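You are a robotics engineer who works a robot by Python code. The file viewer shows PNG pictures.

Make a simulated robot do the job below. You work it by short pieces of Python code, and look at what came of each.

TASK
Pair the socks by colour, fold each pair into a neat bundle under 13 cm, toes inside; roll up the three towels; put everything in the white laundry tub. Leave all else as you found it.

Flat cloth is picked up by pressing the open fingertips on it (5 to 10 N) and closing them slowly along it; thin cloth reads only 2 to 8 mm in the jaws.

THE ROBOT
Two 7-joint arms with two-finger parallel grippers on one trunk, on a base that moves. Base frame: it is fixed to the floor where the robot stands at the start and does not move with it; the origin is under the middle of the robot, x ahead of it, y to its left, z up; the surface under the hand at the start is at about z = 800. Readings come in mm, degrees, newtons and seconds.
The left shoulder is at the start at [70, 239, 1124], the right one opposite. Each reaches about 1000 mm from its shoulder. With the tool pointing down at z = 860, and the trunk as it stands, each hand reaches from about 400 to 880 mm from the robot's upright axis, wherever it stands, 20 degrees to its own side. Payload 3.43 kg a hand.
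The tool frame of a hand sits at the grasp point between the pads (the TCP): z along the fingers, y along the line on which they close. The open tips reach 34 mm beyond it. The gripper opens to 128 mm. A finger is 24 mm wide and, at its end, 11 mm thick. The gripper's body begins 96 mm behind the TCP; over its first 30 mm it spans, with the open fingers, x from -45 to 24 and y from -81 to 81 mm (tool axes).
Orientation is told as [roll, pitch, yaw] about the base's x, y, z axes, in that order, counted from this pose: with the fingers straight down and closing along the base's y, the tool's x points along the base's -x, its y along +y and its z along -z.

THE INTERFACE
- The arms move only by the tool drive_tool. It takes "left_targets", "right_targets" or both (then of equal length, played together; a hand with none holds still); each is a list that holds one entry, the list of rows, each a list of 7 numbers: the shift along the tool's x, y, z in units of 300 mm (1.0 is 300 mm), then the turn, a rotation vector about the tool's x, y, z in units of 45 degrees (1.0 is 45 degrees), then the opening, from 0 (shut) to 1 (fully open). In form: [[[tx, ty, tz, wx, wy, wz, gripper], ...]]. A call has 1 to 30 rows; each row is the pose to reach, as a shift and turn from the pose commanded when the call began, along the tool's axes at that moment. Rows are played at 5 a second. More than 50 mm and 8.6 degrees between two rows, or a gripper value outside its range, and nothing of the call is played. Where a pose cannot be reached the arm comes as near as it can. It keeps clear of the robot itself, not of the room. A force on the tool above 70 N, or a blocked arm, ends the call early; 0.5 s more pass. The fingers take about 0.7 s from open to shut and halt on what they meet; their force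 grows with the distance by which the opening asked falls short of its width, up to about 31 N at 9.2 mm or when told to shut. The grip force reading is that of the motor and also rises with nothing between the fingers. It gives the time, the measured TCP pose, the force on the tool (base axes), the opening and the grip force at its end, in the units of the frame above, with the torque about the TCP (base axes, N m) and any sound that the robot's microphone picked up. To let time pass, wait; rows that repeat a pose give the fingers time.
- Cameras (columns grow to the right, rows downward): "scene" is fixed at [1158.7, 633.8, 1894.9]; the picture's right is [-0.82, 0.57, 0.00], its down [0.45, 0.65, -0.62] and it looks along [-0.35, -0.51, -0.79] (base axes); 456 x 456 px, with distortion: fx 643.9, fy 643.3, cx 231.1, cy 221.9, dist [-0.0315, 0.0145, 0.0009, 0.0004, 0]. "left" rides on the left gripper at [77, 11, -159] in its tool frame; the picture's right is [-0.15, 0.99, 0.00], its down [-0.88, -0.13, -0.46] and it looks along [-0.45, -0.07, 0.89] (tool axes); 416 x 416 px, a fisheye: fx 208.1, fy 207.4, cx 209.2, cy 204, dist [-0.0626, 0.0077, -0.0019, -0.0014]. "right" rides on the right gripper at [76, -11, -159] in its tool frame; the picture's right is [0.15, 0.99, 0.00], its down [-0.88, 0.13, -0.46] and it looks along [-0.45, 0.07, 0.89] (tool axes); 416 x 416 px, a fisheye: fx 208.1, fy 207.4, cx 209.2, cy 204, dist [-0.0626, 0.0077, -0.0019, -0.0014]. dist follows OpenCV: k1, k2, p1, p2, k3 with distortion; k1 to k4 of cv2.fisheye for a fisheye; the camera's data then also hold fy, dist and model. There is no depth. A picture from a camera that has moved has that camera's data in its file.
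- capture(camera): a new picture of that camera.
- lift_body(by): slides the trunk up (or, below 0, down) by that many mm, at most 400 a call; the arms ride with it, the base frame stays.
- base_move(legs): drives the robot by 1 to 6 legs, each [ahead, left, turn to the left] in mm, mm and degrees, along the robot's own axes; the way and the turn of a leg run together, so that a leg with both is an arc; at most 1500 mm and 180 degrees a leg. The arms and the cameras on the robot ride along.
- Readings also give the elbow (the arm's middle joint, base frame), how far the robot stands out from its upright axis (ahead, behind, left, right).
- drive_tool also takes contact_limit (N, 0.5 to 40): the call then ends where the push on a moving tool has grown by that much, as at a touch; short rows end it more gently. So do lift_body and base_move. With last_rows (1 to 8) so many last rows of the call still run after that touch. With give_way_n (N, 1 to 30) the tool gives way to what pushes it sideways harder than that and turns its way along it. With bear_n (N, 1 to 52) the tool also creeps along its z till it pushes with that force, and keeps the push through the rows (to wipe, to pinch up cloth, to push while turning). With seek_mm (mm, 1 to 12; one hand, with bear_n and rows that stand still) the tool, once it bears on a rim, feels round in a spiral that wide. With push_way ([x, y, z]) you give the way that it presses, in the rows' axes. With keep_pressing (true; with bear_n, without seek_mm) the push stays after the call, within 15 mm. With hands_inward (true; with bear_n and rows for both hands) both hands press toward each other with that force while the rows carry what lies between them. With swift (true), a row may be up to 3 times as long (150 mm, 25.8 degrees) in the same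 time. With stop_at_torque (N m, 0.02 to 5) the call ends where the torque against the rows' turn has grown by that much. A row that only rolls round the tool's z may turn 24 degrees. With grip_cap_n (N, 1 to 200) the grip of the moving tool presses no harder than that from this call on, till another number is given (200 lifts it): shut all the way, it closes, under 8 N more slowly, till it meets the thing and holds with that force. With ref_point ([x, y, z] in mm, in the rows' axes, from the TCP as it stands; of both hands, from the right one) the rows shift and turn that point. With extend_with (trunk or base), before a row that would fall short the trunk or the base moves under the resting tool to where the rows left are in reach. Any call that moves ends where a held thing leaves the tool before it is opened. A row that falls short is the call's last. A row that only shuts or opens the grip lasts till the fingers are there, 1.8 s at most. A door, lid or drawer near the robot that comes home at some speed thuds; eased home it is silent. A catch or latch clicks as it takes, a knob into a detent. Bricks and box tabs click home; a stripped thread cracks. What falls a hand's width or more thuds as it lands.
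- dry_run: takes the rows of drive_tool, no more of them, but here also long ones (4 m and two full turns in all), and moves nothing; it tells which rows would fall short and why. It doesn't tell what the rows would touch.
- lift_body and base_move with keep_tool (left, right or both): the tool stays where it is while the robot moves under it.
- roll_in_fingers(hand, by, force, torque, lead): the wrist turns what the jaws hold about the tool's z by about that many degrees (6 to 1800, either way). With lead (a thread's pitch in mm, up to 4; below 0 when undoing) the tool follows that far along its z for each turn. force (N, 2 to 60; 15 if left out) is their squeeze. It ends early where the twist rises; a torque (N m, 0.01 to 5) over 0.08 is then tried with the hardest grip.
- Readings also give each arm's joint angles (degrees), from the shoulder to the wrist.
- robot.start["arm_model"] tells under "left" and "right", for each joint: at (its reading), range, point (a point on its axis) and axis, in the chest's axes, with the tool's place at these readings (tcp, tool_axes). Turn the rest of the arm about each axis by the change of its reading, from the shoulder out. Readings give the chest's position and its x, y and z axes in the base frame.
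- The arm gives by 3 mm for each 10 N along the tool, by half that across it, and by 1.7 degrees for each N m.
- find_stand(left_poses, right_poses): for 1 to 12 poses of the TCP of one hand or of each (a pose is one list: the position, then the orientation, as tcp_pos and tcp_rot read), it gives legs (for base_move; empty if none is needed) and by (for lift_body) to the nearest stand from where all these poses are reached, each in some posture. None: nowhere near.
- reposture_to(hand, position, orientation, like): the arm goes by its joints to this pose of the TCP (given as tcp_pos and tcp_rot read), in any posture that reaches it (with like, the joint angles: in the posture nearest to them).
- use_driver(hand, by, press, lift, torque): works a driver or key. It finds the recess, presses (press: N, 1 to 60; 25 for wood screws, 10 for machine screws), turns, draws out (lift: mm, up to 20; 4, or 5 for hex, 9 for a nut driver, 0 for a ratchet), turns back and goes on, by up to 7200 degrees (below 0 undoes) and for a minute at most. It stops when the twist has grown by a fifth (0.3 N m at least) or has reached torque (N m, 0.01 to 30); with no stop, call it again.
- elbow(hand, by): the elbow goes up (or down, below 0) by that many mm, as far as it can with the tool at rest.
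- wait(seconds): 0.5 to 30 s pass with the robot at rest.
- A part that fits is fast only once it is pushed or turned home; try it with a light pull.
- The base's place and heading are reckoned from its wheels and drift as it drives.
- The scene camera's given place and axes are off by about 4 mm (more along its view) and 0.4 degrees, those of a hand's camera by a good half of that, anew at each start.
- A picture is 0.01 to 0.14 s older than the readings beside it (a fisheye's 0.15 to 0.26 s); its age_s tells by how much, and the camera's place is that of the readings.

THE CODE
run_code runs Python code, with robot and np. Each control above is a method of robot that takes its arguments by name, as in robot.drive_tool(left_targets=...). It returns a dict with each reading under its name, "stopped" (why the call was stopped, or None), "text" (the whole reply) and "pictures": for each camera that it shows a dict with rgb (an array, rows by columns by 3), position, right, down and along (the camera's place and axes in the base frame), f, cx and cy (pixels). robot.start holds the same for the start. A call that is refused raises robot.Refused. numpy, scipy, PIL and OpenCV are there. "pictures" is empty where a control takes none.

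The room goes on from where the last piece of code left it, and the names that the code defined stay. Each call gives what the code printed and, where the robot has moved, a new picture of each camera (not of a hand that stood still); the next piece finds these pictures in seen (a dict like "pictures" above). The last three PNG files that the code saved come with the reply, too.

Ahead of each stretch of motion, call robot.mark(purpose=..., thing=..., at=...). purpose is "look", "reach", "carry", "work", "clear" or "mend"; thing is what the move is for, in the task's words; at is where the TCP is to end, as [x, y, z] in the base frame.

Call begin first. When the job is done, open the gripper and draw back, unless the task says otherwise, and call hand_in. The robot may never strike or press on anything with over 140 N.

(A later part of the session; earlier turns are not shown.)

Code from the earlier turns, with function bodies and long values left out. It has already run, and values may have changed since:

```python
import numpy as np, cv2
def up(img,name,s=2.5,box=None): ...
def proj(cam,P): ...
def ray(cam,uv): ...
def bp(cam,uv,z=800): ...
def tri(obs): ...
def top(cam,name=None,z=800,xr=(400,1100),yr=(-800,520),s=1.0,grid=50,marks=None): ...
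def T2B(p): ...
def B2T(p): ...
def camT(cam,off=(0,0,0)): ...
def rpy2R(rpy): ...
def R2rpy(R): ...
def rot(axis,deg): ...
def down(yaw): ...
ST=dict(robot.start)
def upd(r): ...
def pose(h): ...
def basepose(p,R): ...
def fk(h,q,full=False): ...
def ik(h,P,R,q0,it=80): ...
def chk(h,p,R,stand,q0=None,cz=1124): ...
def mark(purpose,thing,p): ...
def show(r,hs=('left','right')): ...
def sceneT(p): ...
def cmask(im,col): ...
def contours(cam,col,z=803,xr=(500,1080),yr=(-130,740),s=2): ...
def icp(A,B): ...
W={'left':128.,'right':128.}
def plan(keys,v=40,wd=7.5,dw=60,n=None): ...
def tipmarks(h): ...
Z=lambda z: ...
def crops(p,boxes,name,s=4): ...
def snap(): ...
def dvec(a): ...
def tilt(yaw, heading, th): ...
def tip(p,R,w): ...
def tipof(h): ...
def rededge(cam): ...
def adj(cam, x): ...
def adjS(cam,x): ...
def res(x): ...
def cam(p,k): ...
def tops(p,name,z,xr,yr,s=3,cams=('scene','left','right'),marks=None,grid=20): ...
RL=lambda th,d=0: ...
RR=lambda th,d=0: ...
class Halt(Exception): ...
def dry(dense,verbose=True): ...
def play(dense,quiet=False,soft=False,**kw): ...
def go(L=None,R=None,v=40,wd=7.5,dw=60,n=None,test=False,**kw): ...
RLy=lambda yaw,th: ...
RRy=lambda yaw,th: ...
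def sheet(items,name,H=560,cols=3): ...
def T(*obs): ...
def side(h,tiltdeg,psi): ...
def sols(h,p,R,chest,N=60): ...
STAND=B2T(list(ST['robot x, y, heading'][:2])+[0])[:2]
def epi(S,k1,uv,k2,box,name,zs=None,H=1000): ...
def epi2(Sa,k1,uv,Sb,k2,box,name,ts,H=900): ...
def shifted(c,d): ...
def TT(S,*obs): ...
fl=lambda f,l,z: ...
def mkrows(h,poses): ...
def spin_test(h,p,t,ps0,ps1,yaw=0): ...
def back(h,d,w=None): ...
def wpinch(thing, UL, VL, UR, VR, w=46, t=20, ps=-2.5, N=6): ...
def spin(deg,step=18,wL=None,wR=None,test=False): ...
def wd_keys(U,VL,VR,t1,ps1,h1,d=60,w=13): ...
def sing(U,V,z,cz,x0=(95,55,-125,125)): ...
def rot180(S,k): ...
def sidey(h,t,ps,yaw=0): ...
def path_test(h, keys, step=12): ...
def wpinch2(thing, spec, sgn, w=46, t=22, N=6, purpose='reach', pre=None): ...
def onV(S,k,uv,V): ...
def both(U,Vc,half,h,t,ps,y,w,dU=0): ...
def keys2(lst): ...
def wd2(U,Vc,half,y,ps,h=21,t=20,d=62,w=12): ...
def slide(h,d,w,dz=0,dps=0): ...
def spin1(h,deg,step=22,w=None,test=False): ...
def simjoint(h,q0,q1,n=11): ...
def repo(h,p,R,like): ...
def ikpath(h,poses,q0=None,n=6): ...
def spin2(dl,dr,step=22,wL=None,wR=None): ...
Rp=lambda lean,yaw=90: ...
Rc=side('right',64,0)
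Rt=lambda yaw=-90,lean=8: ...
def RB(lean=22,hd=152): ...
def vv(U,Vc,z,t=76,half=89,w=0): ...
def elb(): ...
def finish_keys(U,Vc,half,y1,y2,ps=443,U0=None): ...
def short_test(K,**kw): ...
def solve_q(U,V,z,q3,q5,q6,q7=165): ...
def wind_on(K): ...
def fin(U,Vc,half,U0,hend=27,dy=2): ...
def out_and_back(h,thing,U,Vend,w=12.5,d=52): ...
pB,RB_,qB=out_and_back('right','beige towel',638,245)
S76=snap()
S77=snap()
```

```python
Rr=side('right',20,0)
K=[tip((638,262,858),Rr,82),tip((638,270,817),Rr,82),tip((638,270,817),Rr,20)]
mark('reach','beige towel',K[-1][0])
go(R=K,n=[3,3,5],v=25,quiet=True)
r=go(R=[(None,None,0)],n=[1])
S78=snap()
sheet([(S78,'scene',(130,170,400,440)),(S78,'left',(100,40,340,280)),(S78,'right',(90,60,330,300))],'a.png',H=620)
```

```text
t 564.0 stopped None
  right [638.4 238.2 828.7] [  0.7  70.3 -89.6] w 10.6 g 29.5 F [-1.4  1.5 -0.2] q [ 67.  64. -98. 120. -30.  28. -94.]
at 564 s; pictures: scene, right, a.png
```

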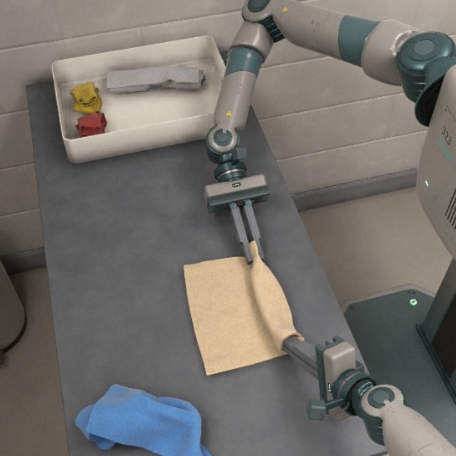

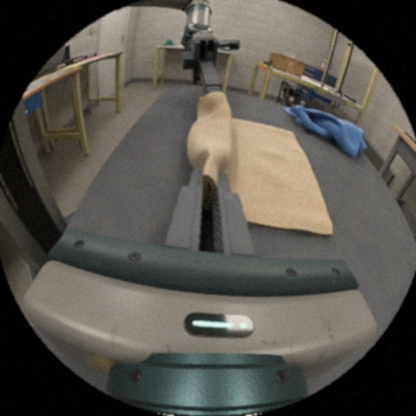

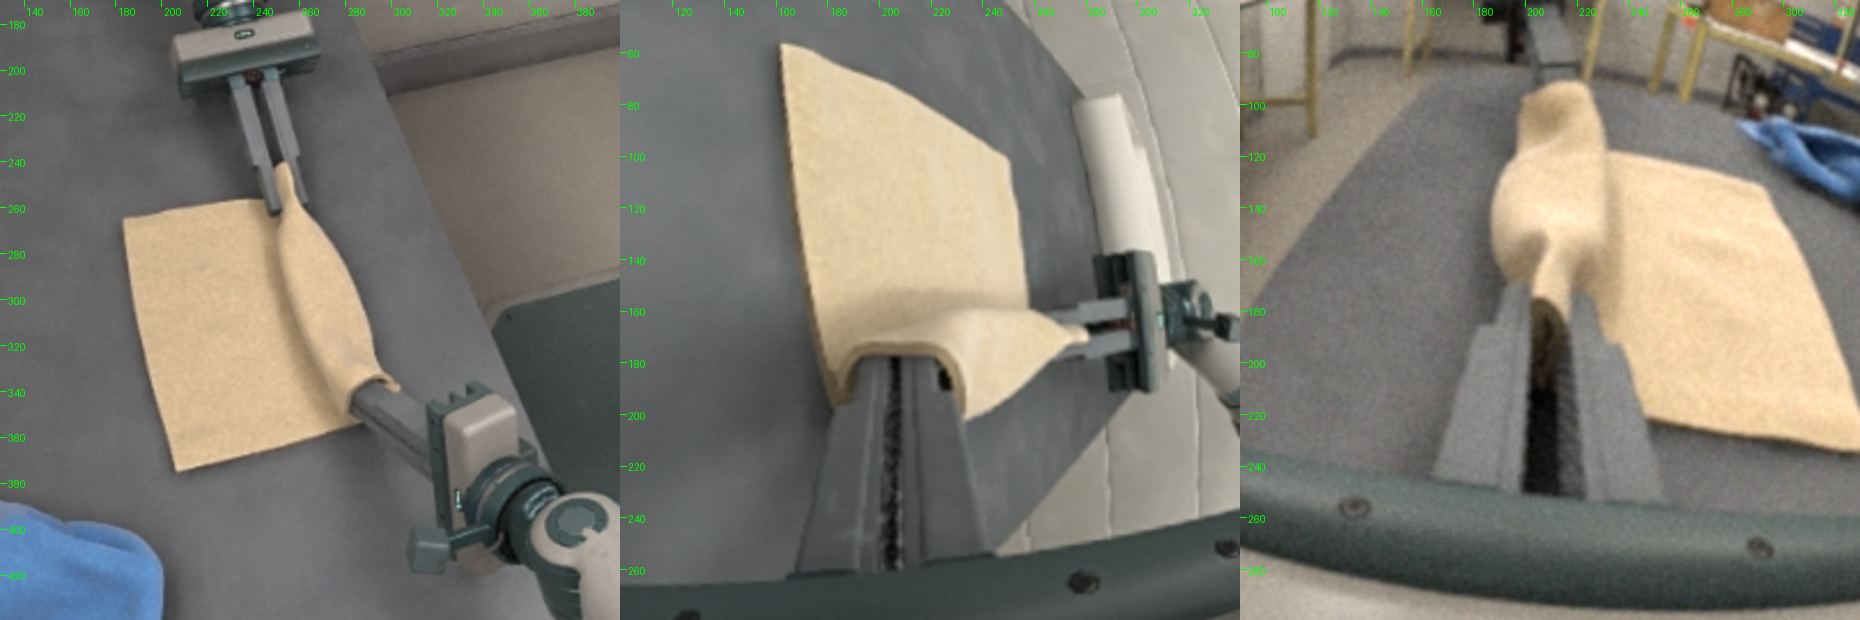

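```python
pB,RB_,qB=out_and_back('left','beige towel',638,482)
simjoint('left',ST['left_joint angles'],qB)
S79=snap()
sheet([(S79,'scene',(130,170,400,440)),(S79,'left',(100,40,340,280)),(S79,'right',(90,60,330,300))],'a.png',H=620)
tops(S79,'b.png',830,(540,860),(160,540),s=1.6)
```

```text
t 566.7 stopped None
  left [618.8 554.3 898.7] [  61.5   26.8 -175.4] w 29.8 g 0.1 F [-2.4  2.6 -0.1] q [ 112.   74. -142.  138.  151.   -6.  157.]
left [638. 524. 897.] [  79.   68. -103.  123.  -27.   31.  -89.] 0.0 0.0 elbow [ 439.  998. 1083.]
0.0 tip [629. 525. 884.] minz 851 elb [ 392. 1017. 1145.]
0.1 tip [659. 531. 883.] minz 864 elb [ 399. 1015. 1141.]
0.2 tip [686. 533. 891.] minz 866 elb [ 405. 1013. 1136.]
0.3 tip [707. 529. 907.] minz 862 elb [ 412. 1011. 1130.]
0.4 tip [717. 521. 926.] minz 876 elb [ 418. 1009. 1124.]
0.5 tip [717. 510. 944.] minz 883 elb [ 423. 1006. 1117.]
0.6 tip [706. 498. 954.] minz 881 elb [ 428. 1004. 1110.]
0.7 tip [689. 487. 953.] minz 885 elb [ 433. 1002. 1102.]
0.8 tip [669. 481. 940.] minz 871 elb [ 437. 1000. 1094.]
0.9 tip [652. 481. 914.] minz 859 elb [ 441.  997. 1085.]
1.0 tip [643. 489. 878.] minz 867 elb [ 444.  995. 1076.]
at 567 s; pictures: scene, left, a.png, b.png
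```

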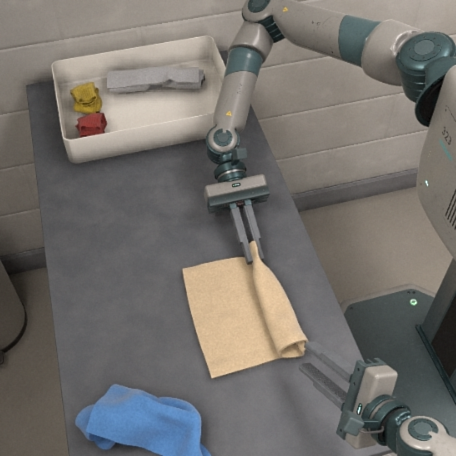

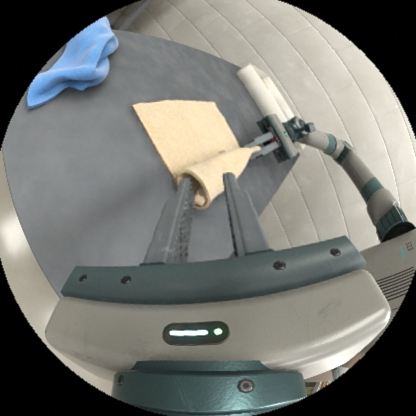

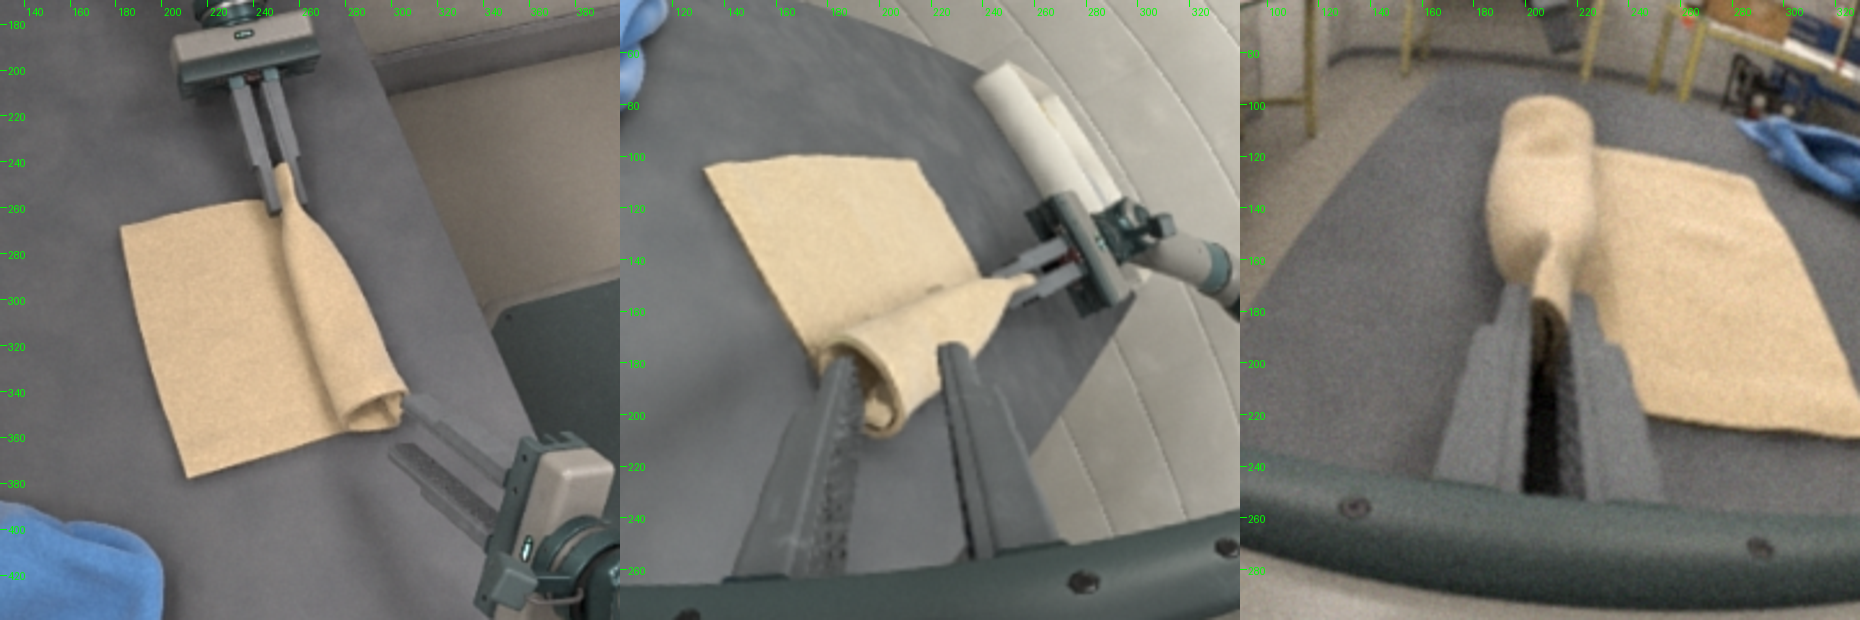

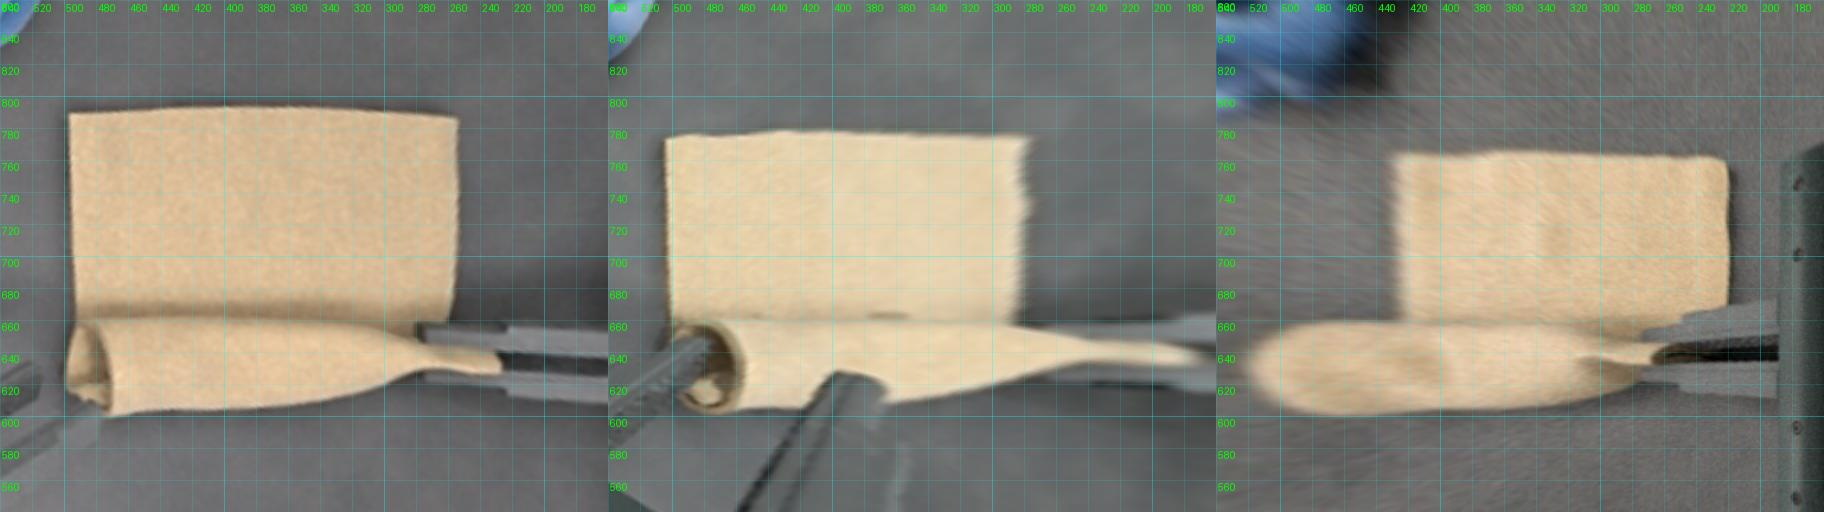

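```python
Rl=side('left',20,0)
pB,RB_,_=tip((633,490,885),Rl,30)
mark('reach','beige towel',tip((632,451,817),Rl,0)[0])
r=repo('left',pB,RB_,qB)
K=[tip((632,459,858),Rl,84),tip((632,451,817),Rl,84),tip((633,451,817),Rl,20)]
go(L=K,n=[3,3,5],v=25,quiet=True)
r=go(L=[(None,None,0)],n=[1])
S80=snap()
sheet([(S80,'scene',(130,170,400,440)),(S80,'left',(90,60,330,300)),(S80,'right',(90,60,330,300))],'a.png',H=620)
tops(S80,'b.png',804,(540,860),(160,540),s=1.6)
```

```text
t 573.0 stopped None
  left [633.6 522.1 896.9] [ 0.5 70.  90.7] w 29.8 g 0.0 F [-1.8  3.6  0.7] q [ 76.  70. -98. 125. -31.  31. -85.]
{'left_elbow': array([ 430., 1001., 1073.]), 'right_elbow': array([ 452., -242., 1032.])}
t 578.8 stopped None
  left [633.  483.1 829. ] [ 0.1 69.9 89.7] w 10.2 g 29.5 F [-2.5  3.1  0.9] q [  68.   62. -100.  121.  -32.   25.  -91.]
at 579 s; pictures: scene, left, a.png, b.png
```

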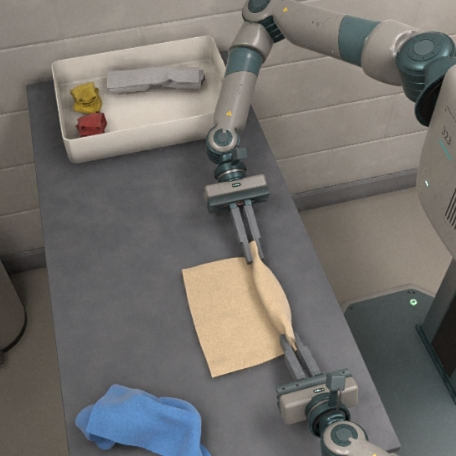

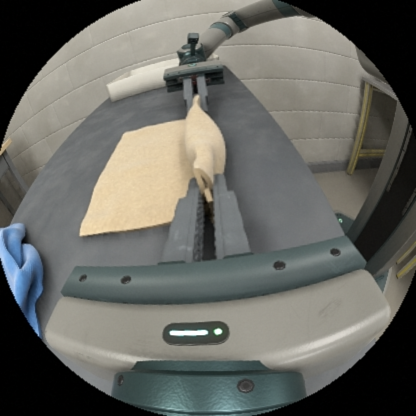

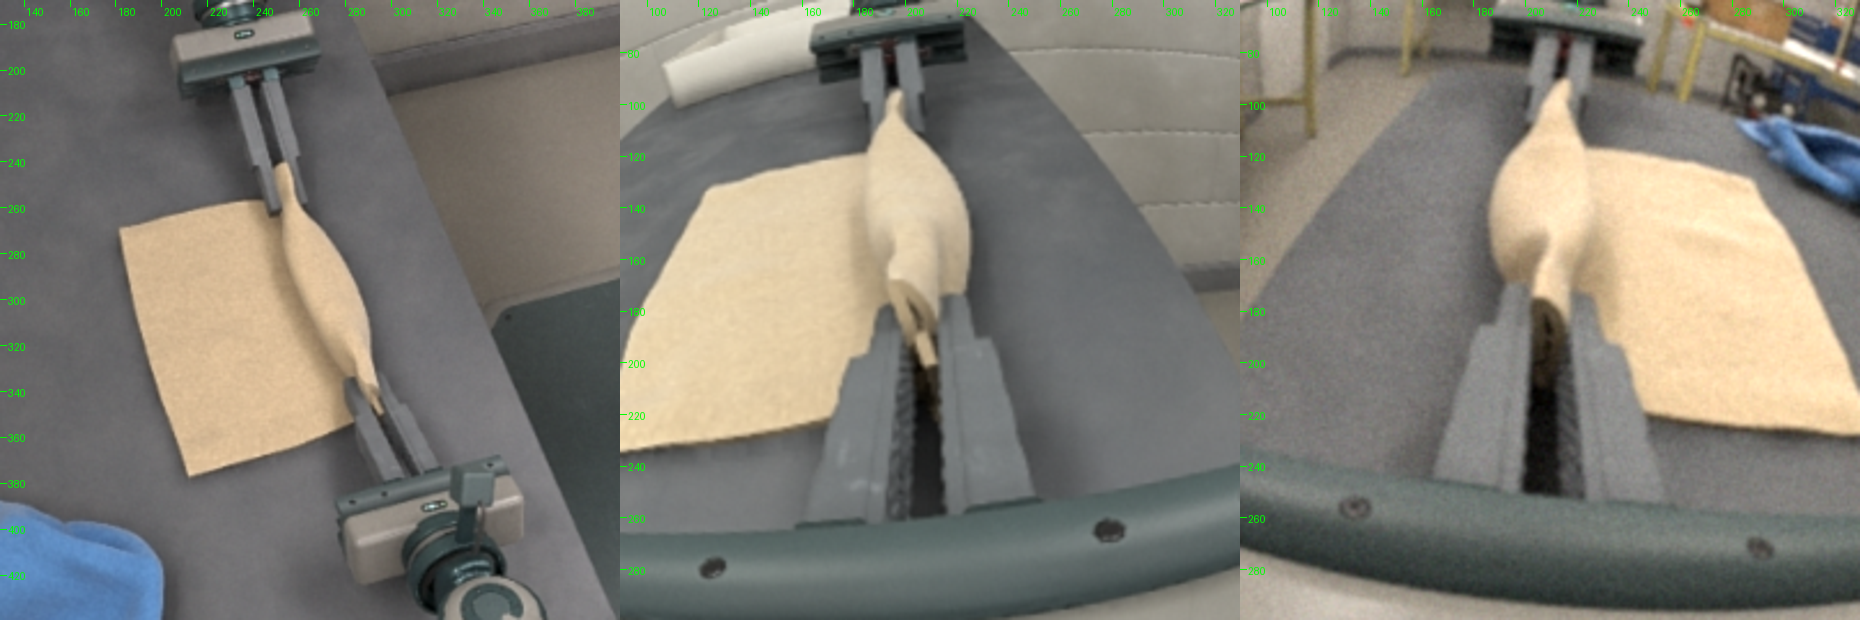

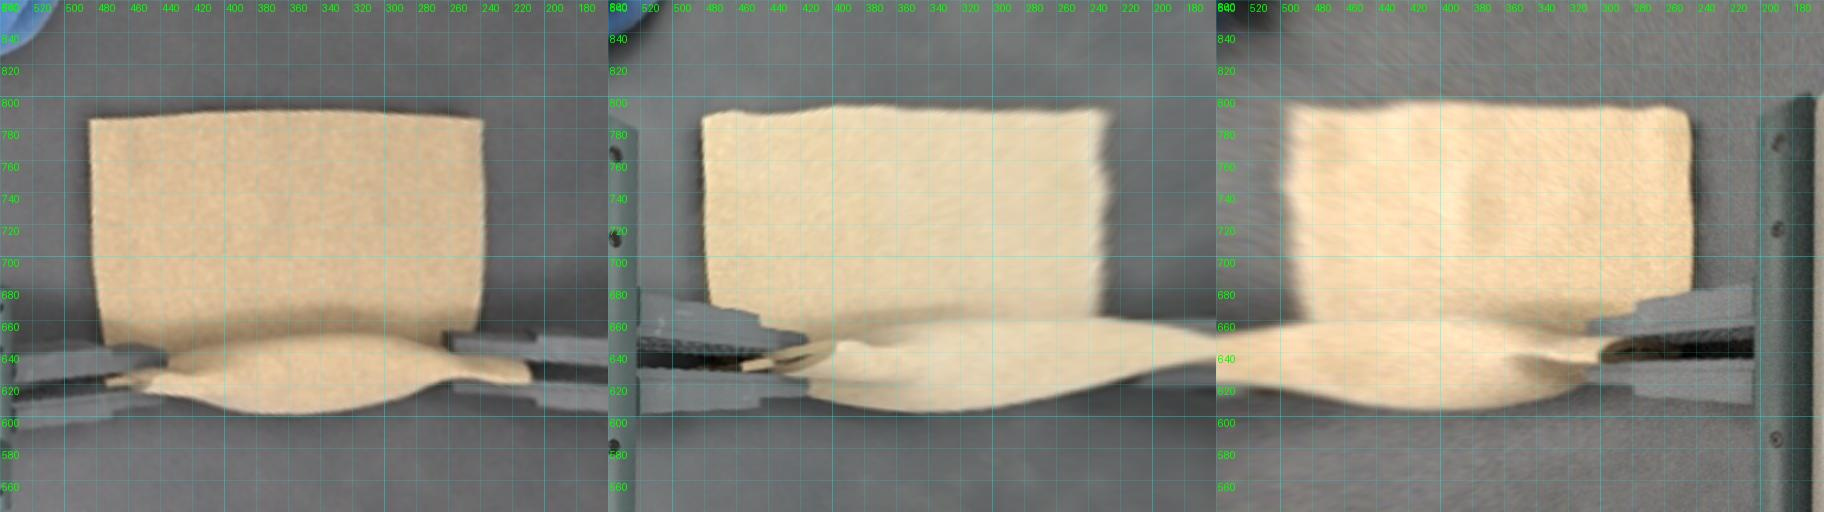

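```python
Vc,half=360.5,90.5
K=[both(640,Vc,half+.5,56,15,8,0,0,dU=-1),both(672,Vc,half+1.5,104,8,40,0,0)]
mark('work','beige towel',K[-1][0][0])
go(**keys2(K),v=28,wd=8.2,quiet=True)
r=spin(260,step=19)
K=fin(642,Vc,half+3,673)
print(short_test(K))
S81=snap()
sheet([(S81,'scene',(130,170,400,440)),(S81,'left',(90,60,330,300)),(S81,'right',(90,60,330,300))],'a.png',H=620)
```

```text
t 584.8 stopped None
  left [671.6 485.9 908.3] [-80.9  29.4   4.5] w 9.2 g 26.4 F [-1.3  3.3  0.4] q [ 101.   54. -137.  117.   31.   37.  155.]
  right [671.7 235.4 908.7] [80.7 29.5 -4.4] w 10.0 g 27.8 F [-1.4  2.2 -1.7] q [ 101.   57. -136.  116.   26.   39.  160.]
{'left_elbow': array([ 524.,  946., 1149.]), 'right_elbow': array([ 508., -217., 1146.])}
(19, 'every row is in reach')
at 586 s; pictures: scene, right, left, a.png
```

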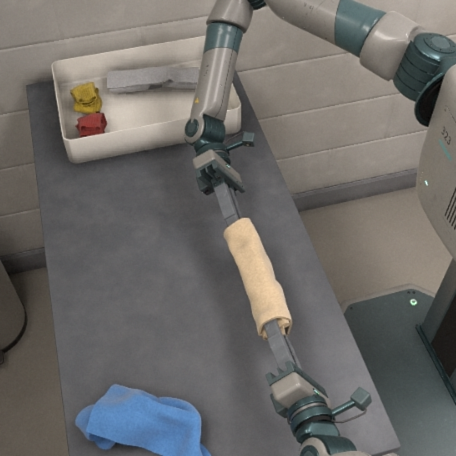

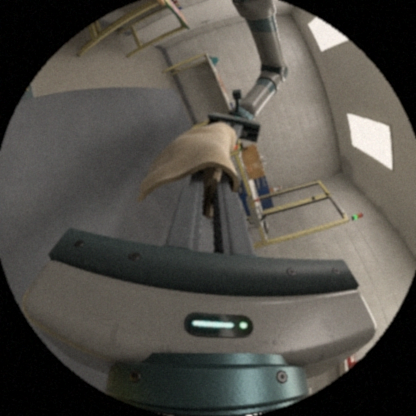

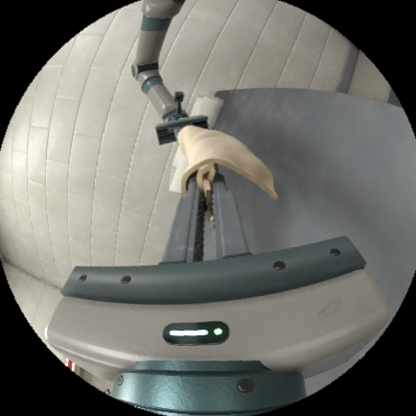

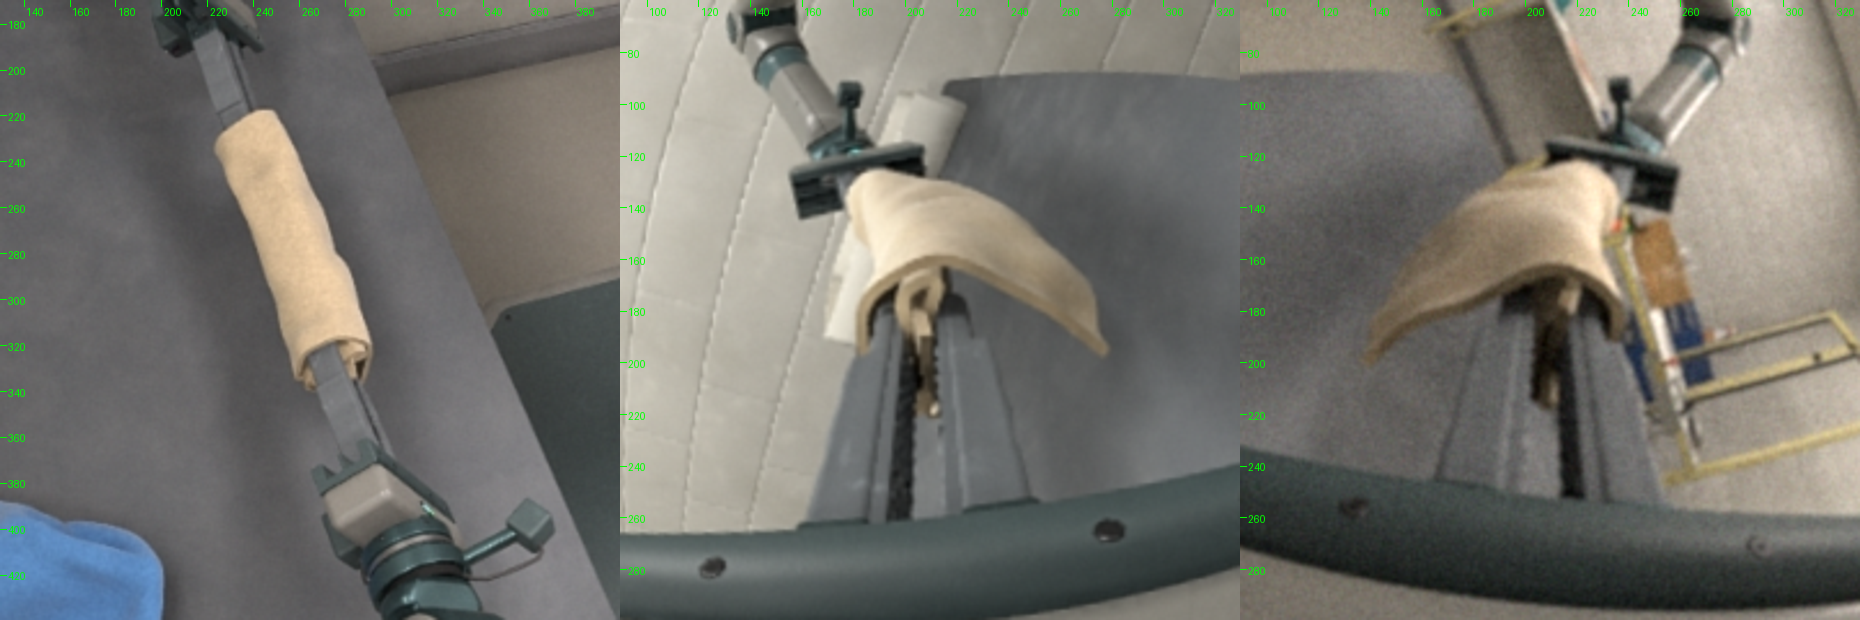

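```python
mark('work','beige towel',K[-1][0][0])
print(wind_on(K))
S82=snap()
sheet([(S82,'scene',(130,170,400,440)),(S82,'left',(90,60,330,300)),(S82,'right',(90,60,330,300))],'a.png',H=620)
tops(S82,'b.png',835,(540,760),(160,540),s=1.6)
```

```text
t 589.4 stopped None
  left [637.9 479.6 859. ] [ 54.   50.3 171.9] w 9.0 g 26.0 F [-2.   1.1  0. ] q [  93.   61. -131.  137.  135.   13.  146.]
  right [639.  241.3 859.2] [ -53.7   50.2 -171.5] w 10.0 g 27.0 F [-0.4  3.9 -2.1] q [  95.   64. -133.  136.  122.   10.  158.]
{'left_elbow': array([ 488.,  972., 1112.]), 'right_elbow': array([ 469., -242., 1119.])}
t 591.7 stopped None
  left [632.1 476.8 844.2] [  60.9    8.4 -166. ] w 9.0 g 25.8 F [-1.8 -1.3  0.9] q [  97.   58. -133.  137.  162.   12.  167.]
  right [631.6 245.1 844.2] [-60.8   8.4 166. ] w 10.0 g 27.0 F [-1.1  4.5 -1.7] q [  99.   61. -136.  136.  159.    8.  170.]
{'left_elbow': array([ 505.,  961., 1127.]), 'right_elbow': array([ 487., -231., 1132.])}
True
at 592 s; pictures: scene, right, left, a.png, b.png
```

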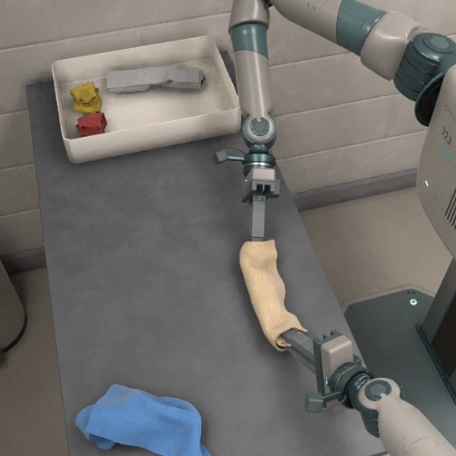

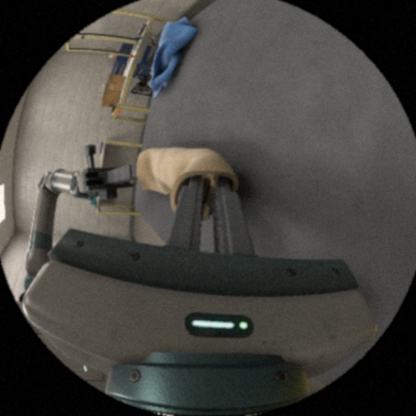

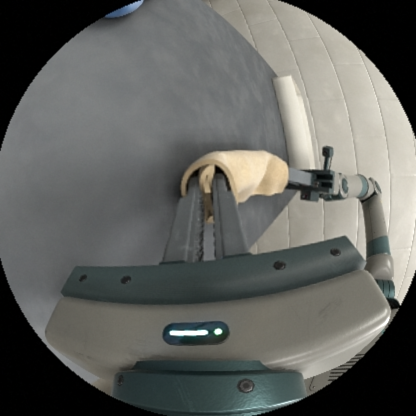

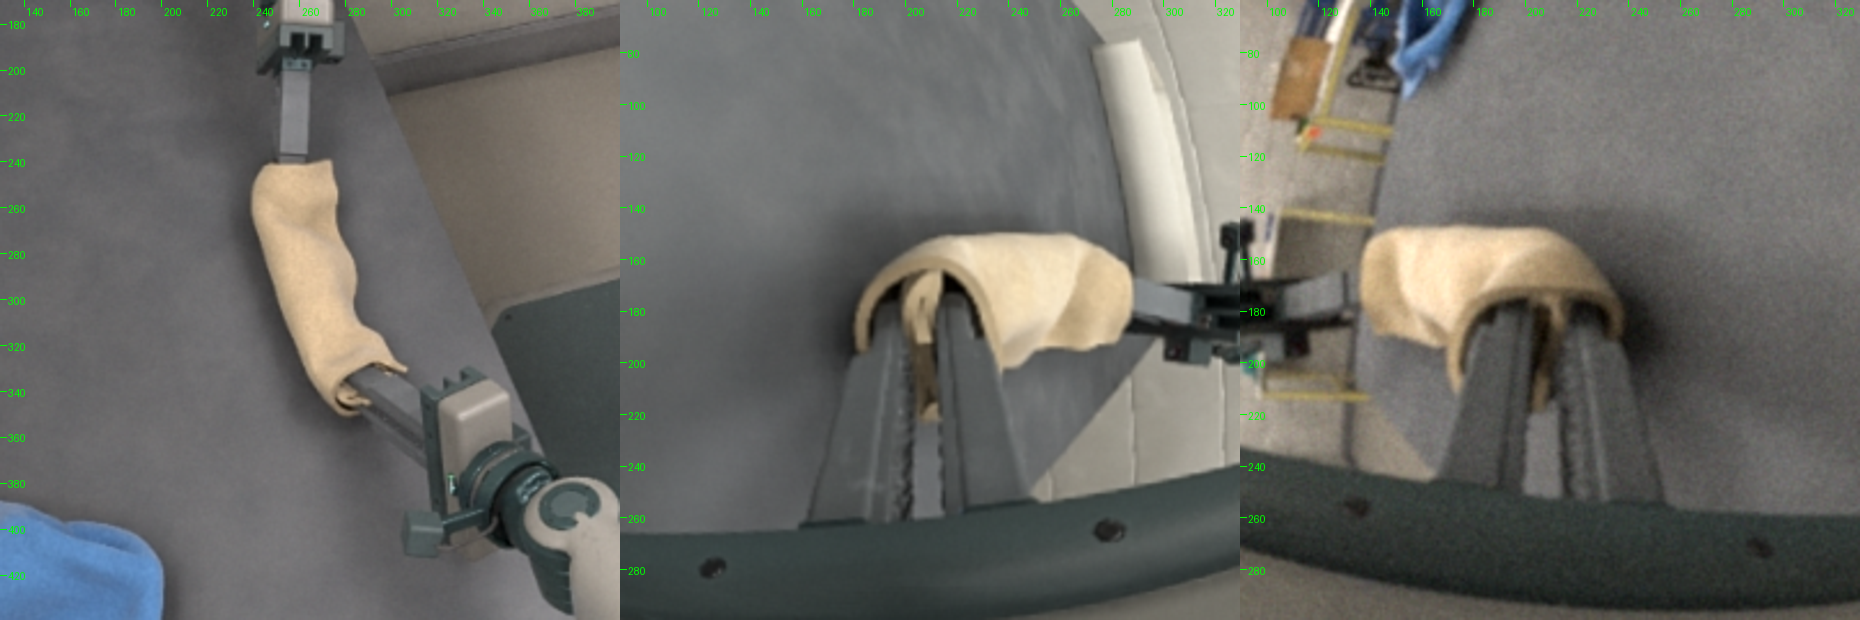

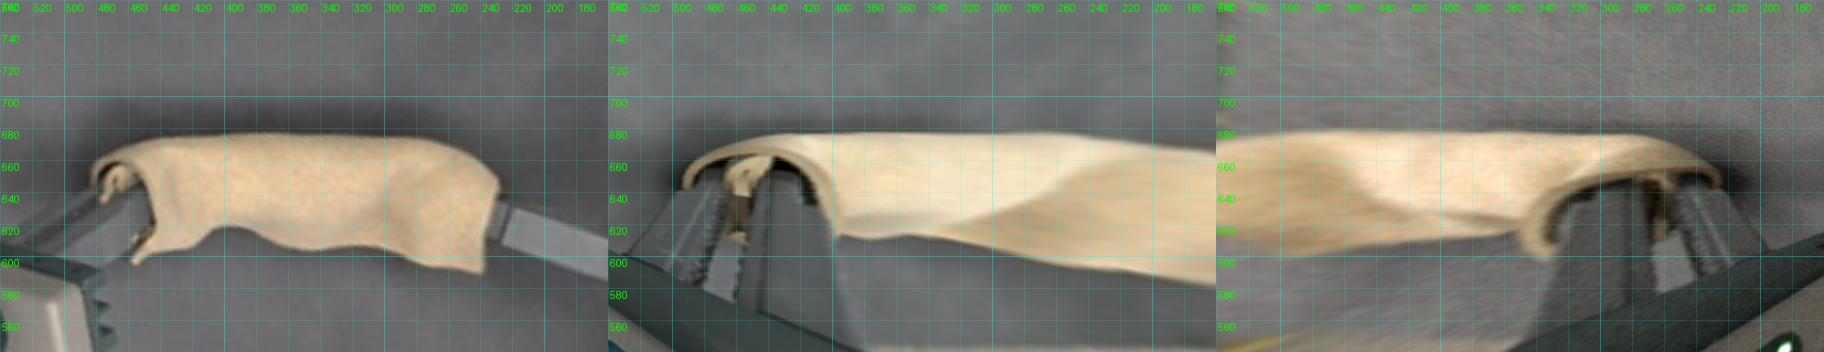

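```python
h='right'
K=[slide(h,0,24,2),slide(h,56,24,0,-4)]
p=K[-1][0]+34*K[-1][1][:,2]
K.append(tip((p[0]+4,p[1]-12,885),sidey(h,25,420,18),40))
mark('clear','beige towel',K[1][0])
go(R=K,n=[2,4,3],v=22,wd=8.2)
pB,RB_,_=tip((645,340,915),Rc,40)
qB=chk(h,np.round(pB),RB_,STAND,[70,66,-100,128,-25,25,-100])
simjoint(h,ST['right_joint angles'],qB)
S83=snap()
sheet([(S83,'scene',(130,170,400,440)),(S83,'left',(90,60,330,300)),(S83,'right',(90,60,330,300))],'a.png',H=620)
tops(S83,'b.png',830,(540,760),(160,540),s=1.6)
```

```text
t 594.8 stopped None
  right [616.8 174.5 899.3] [-61.7  27.1 175.6] w 40.2 g 0.1 F [-1.5  1.2 -1.8] q [ 112.   77. -140.  137.  148.  -10.  159.]
right [645. 325. 946.] [ 123.   32. -126.  128.  -71.   35.  -10.] 0.2 0.0 elbow [ 580.  -70. 1316.]
0.0 tip [626. 204. 885.] minz 852 elb [ 375. -283. 1138.]
0.1 tip [660. 212. 894.] minz 875 elb [ 404. -272. 1154.]
0.2 tip [688. 231. 919.] minz 894 elb [ 432. -259. 1170.]
0.3 tip [700. 262. 952.] minz 912 elb [ 459. -243. 1188.]
0.4 tip [691. 298. 983.] minz 941 elb [ 483. -225. 1205.]
0.5 tip [ 665.  331. 1001.] minz 972 elb [ 506. -205. 1223.]
0.6 tip [ 631.  354. 1000.] minz 976 elb [ 526. -182. 1241.]
0.7 tip [602. 362. 981.] minz 951 elb [ 545. -158. 1258.]
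0.8 tip [591. 357. 952.] minz 924 elb [ 560. -131. 1276.]
0.9 tip [608. 345. 923.] minz 902 elb [ 574. -103. 1293.]
1.0 tip [650. 337. 908.] minz 903 elb [ 585.  -73. 1309.]
at 595 s; pictures: scene, right, a.png, b.png
```

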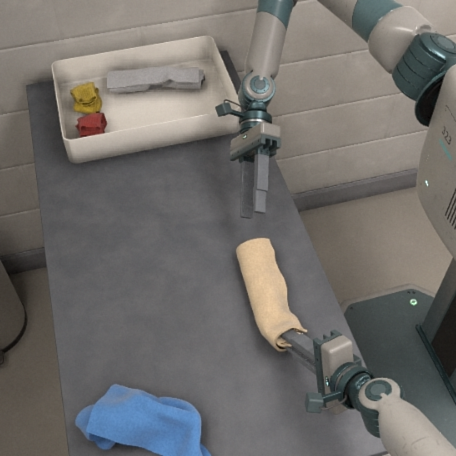

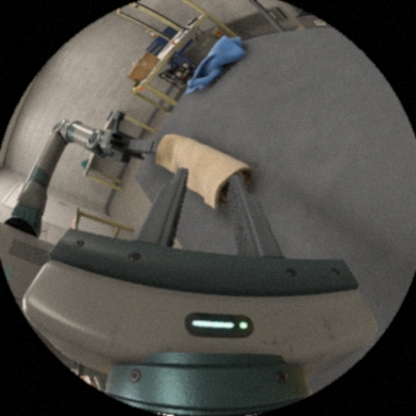

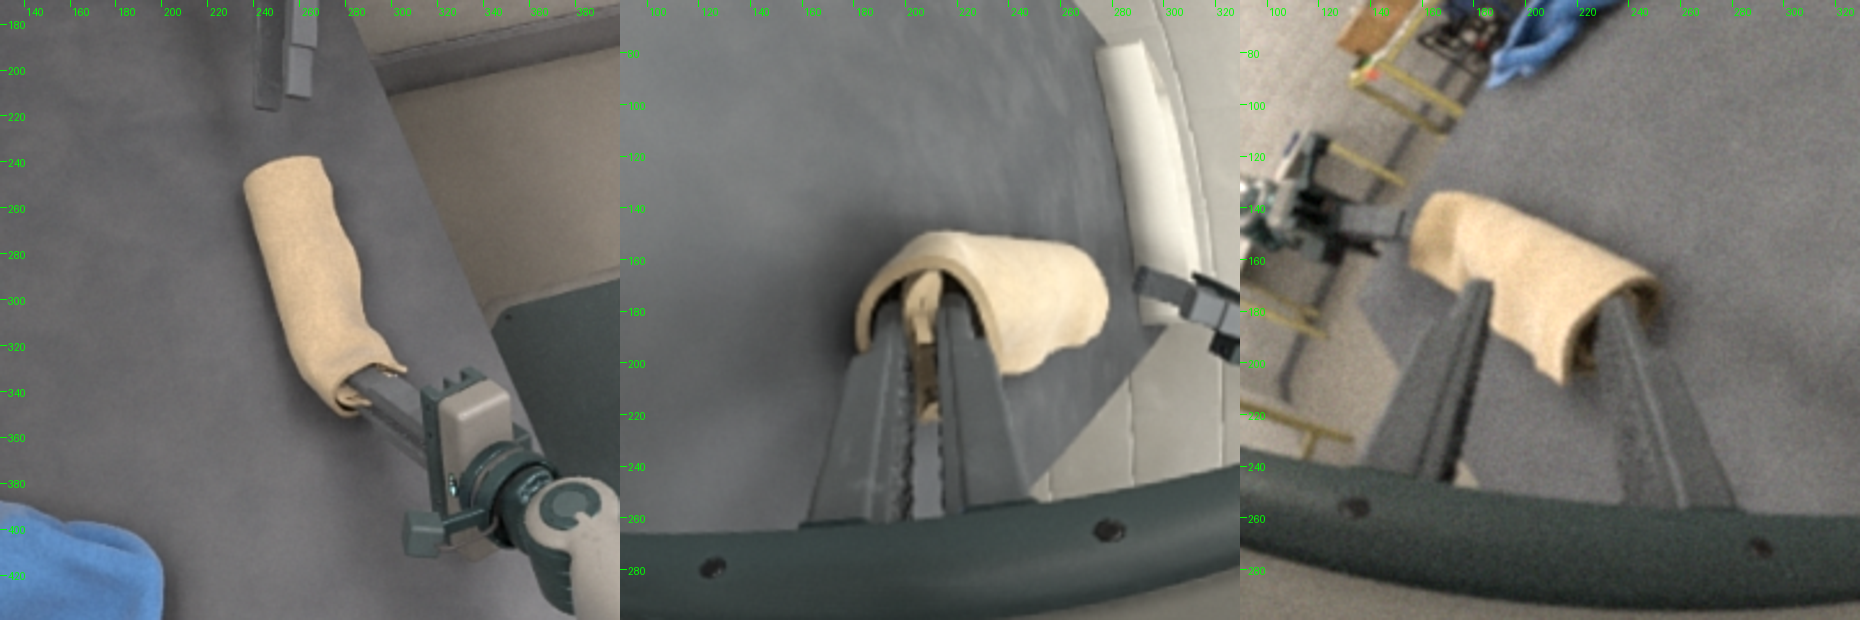

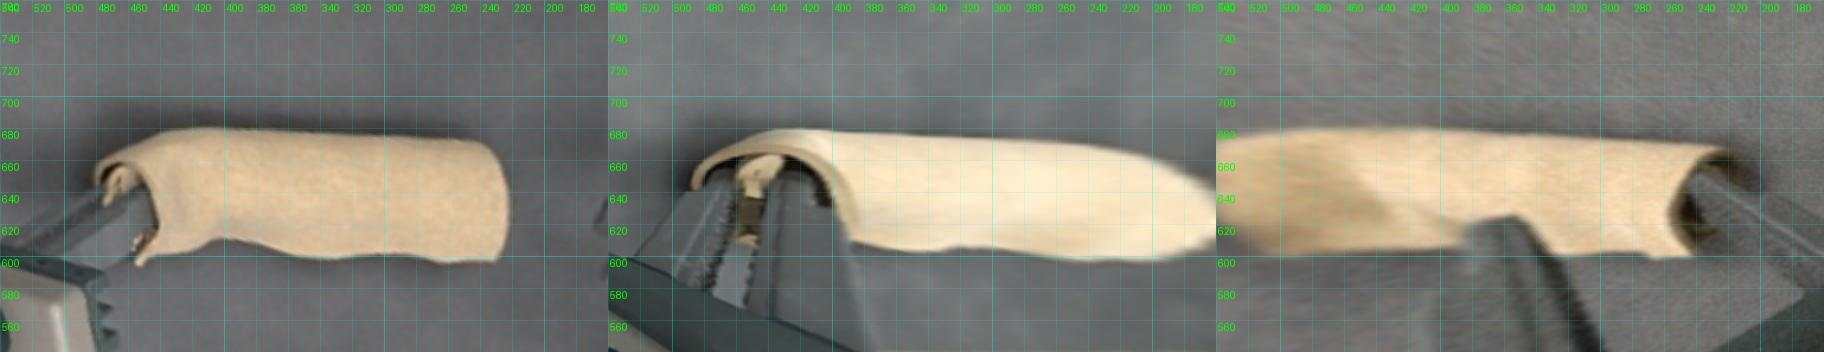

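```python
pB,RB_,_=tip((639,335,905),Rc,40)
qB=chk(h,np.round(pB),RB_,STAND,[100,50,-115,128,-65,40,-30])
simjoint(h,ST['right_joint angles'],qB,n=6)
mark('reach','beige towel',tip((639,367,811),Rc,0)[0])
r=repo('right',pB,RB_,qB)
S84=snap()
sheet([(S84,'scene',(130,170,400,440)),(S84,'left',(90,60,330,300)),(S84,'right',(60,40,360,340))],'a.png',H=620)
tops(S84,'b.png',825,(540,760),(160,540),s=1.6)
```

```text
right [639. 320. 936.] [ 114.   37. -115.  129.  -79.   44.   -4.] 0.1 0.0 elbow [ 589. -100. 1257.]
0.0 tip [626. 204. 885.] minz 852 elb [ 375. -283. 1138.]
0.2 tip [692. 234. 930.] minz 904 elb [ 428. -262. 1163.]
0.4 tip [ 680.  306. 1005.] minz 948 elb [ 478. -232. 1187.]
0.6 tip [ 597.  357. 1017.] minz 972 elb [ 523. -196. 1210.]
0.8 tip [558. 349. 950.] minz 921 elb [ 562. -152. 1231.]
1.0 tip [644. 332. 898.] minz 893 elb [ 594. -103. 1250.]
t 602.1 stopped None
  right [639.5 320.4 935.5] [  0.   25.7 -90.1] w 40.2 g 0.1 F [-0.1  0.5 -1.5] q [ 113.   37. -112.  130.  -81.   46.   -2.]
{'left_elbow': array([ 504.,  961., 1128.]), 'right_elbow': array([ 594., -104., 1248.])}
at 602 s; pictures: scene, right, a.png, b.png
```

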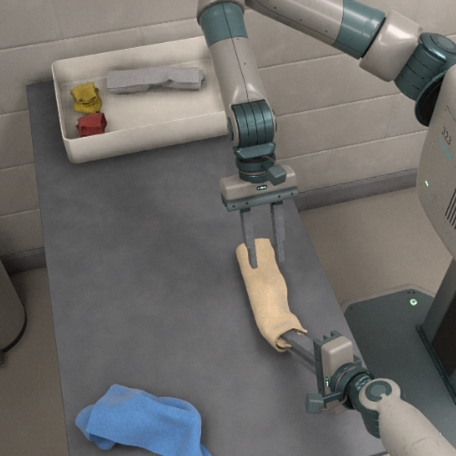

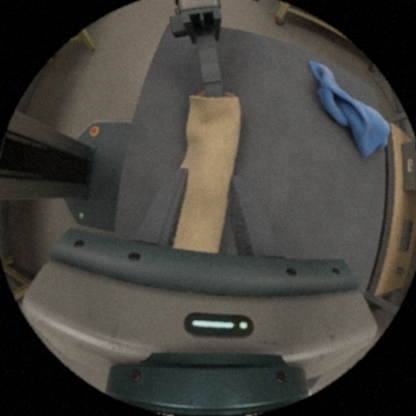

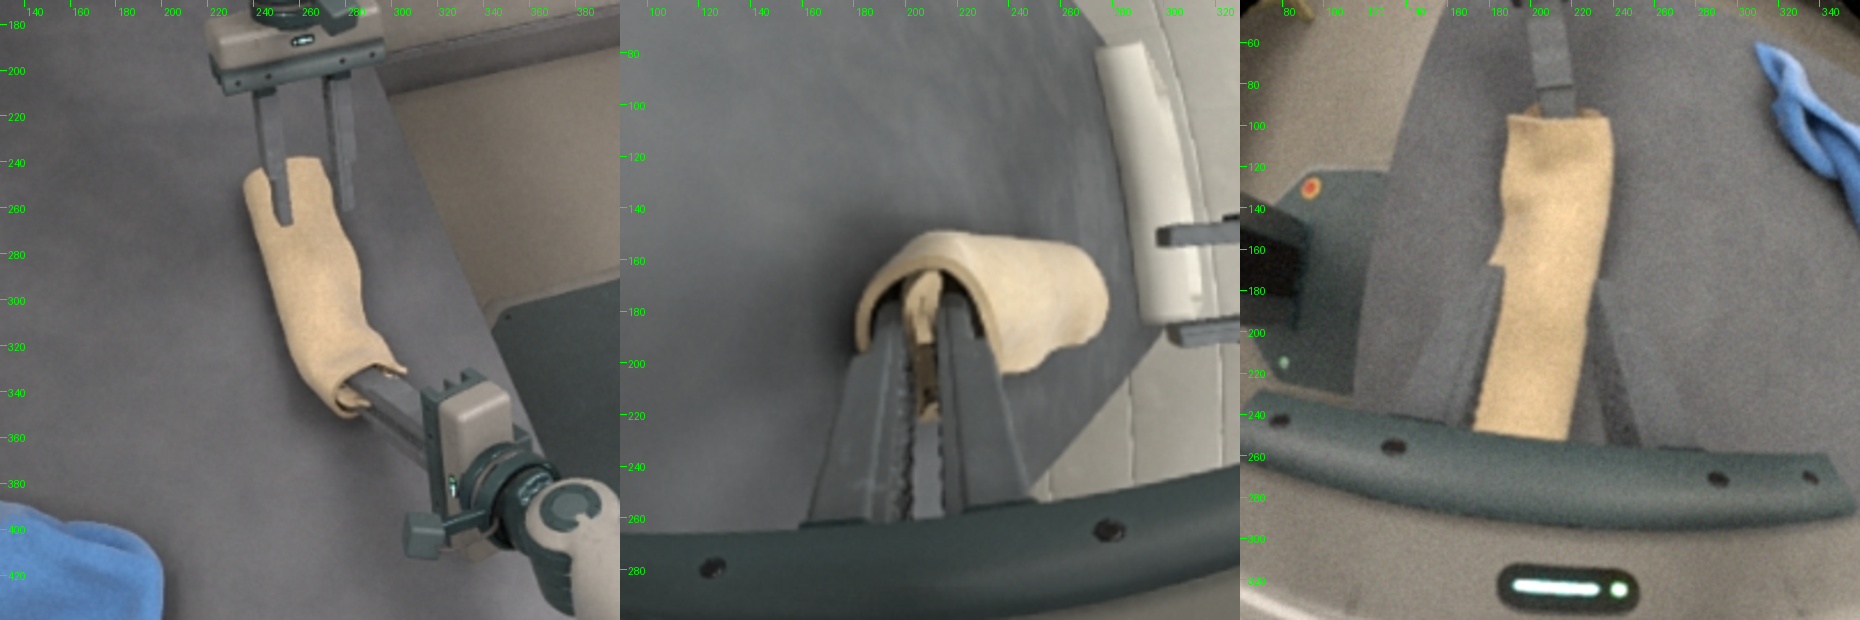

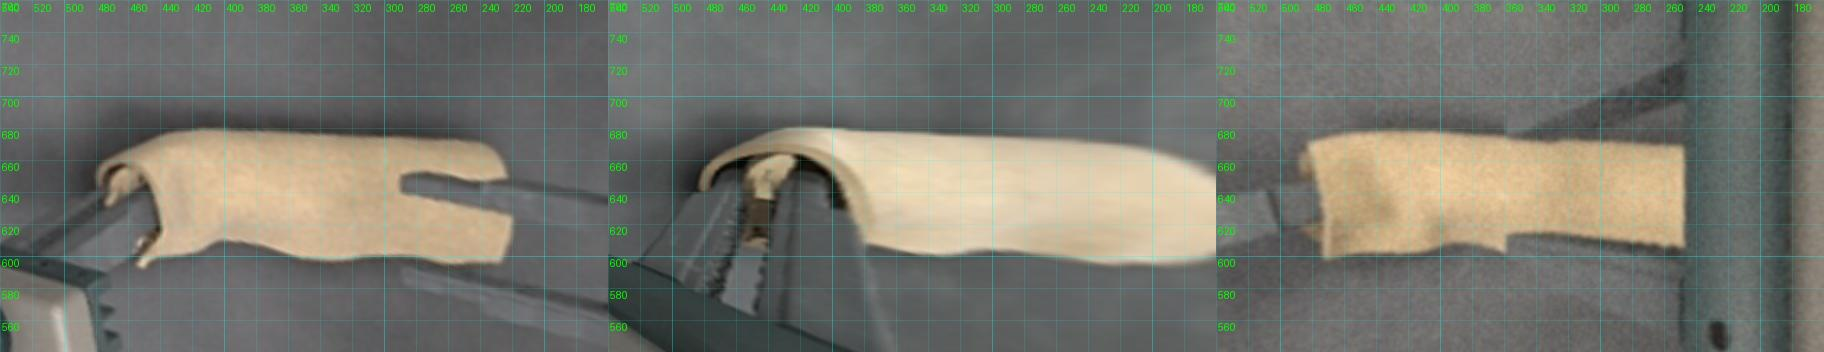

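```python
K=[tip((637,356,862),Rc,102),tip((637,368,811),Rc,102),tip((638,368,811),Rc,34),tip((638,368,811),Rc,18)]
mark('reach','beige towel',K[-1][0])
r=go(R=K,n=[3,3,5,2],v=25)
S85=snap()
sheet([(S85,'scene',(130,170,400,440)),(S85,'left',(90,60,330,300)),(S85,'right',(60,40,360,340))],'a.png',H=620)
```

```text
t 612.2 stopped None
  right [637.5 353.4 842. ] [ -0.4  26.3 -90.4] w 20.8 g 12.9 F [0.5 3.6 0.8] q [ 102.   31. -117.  128.  -98.   42.    8.]
at 612 s; pictures: scene, right, a.png
```

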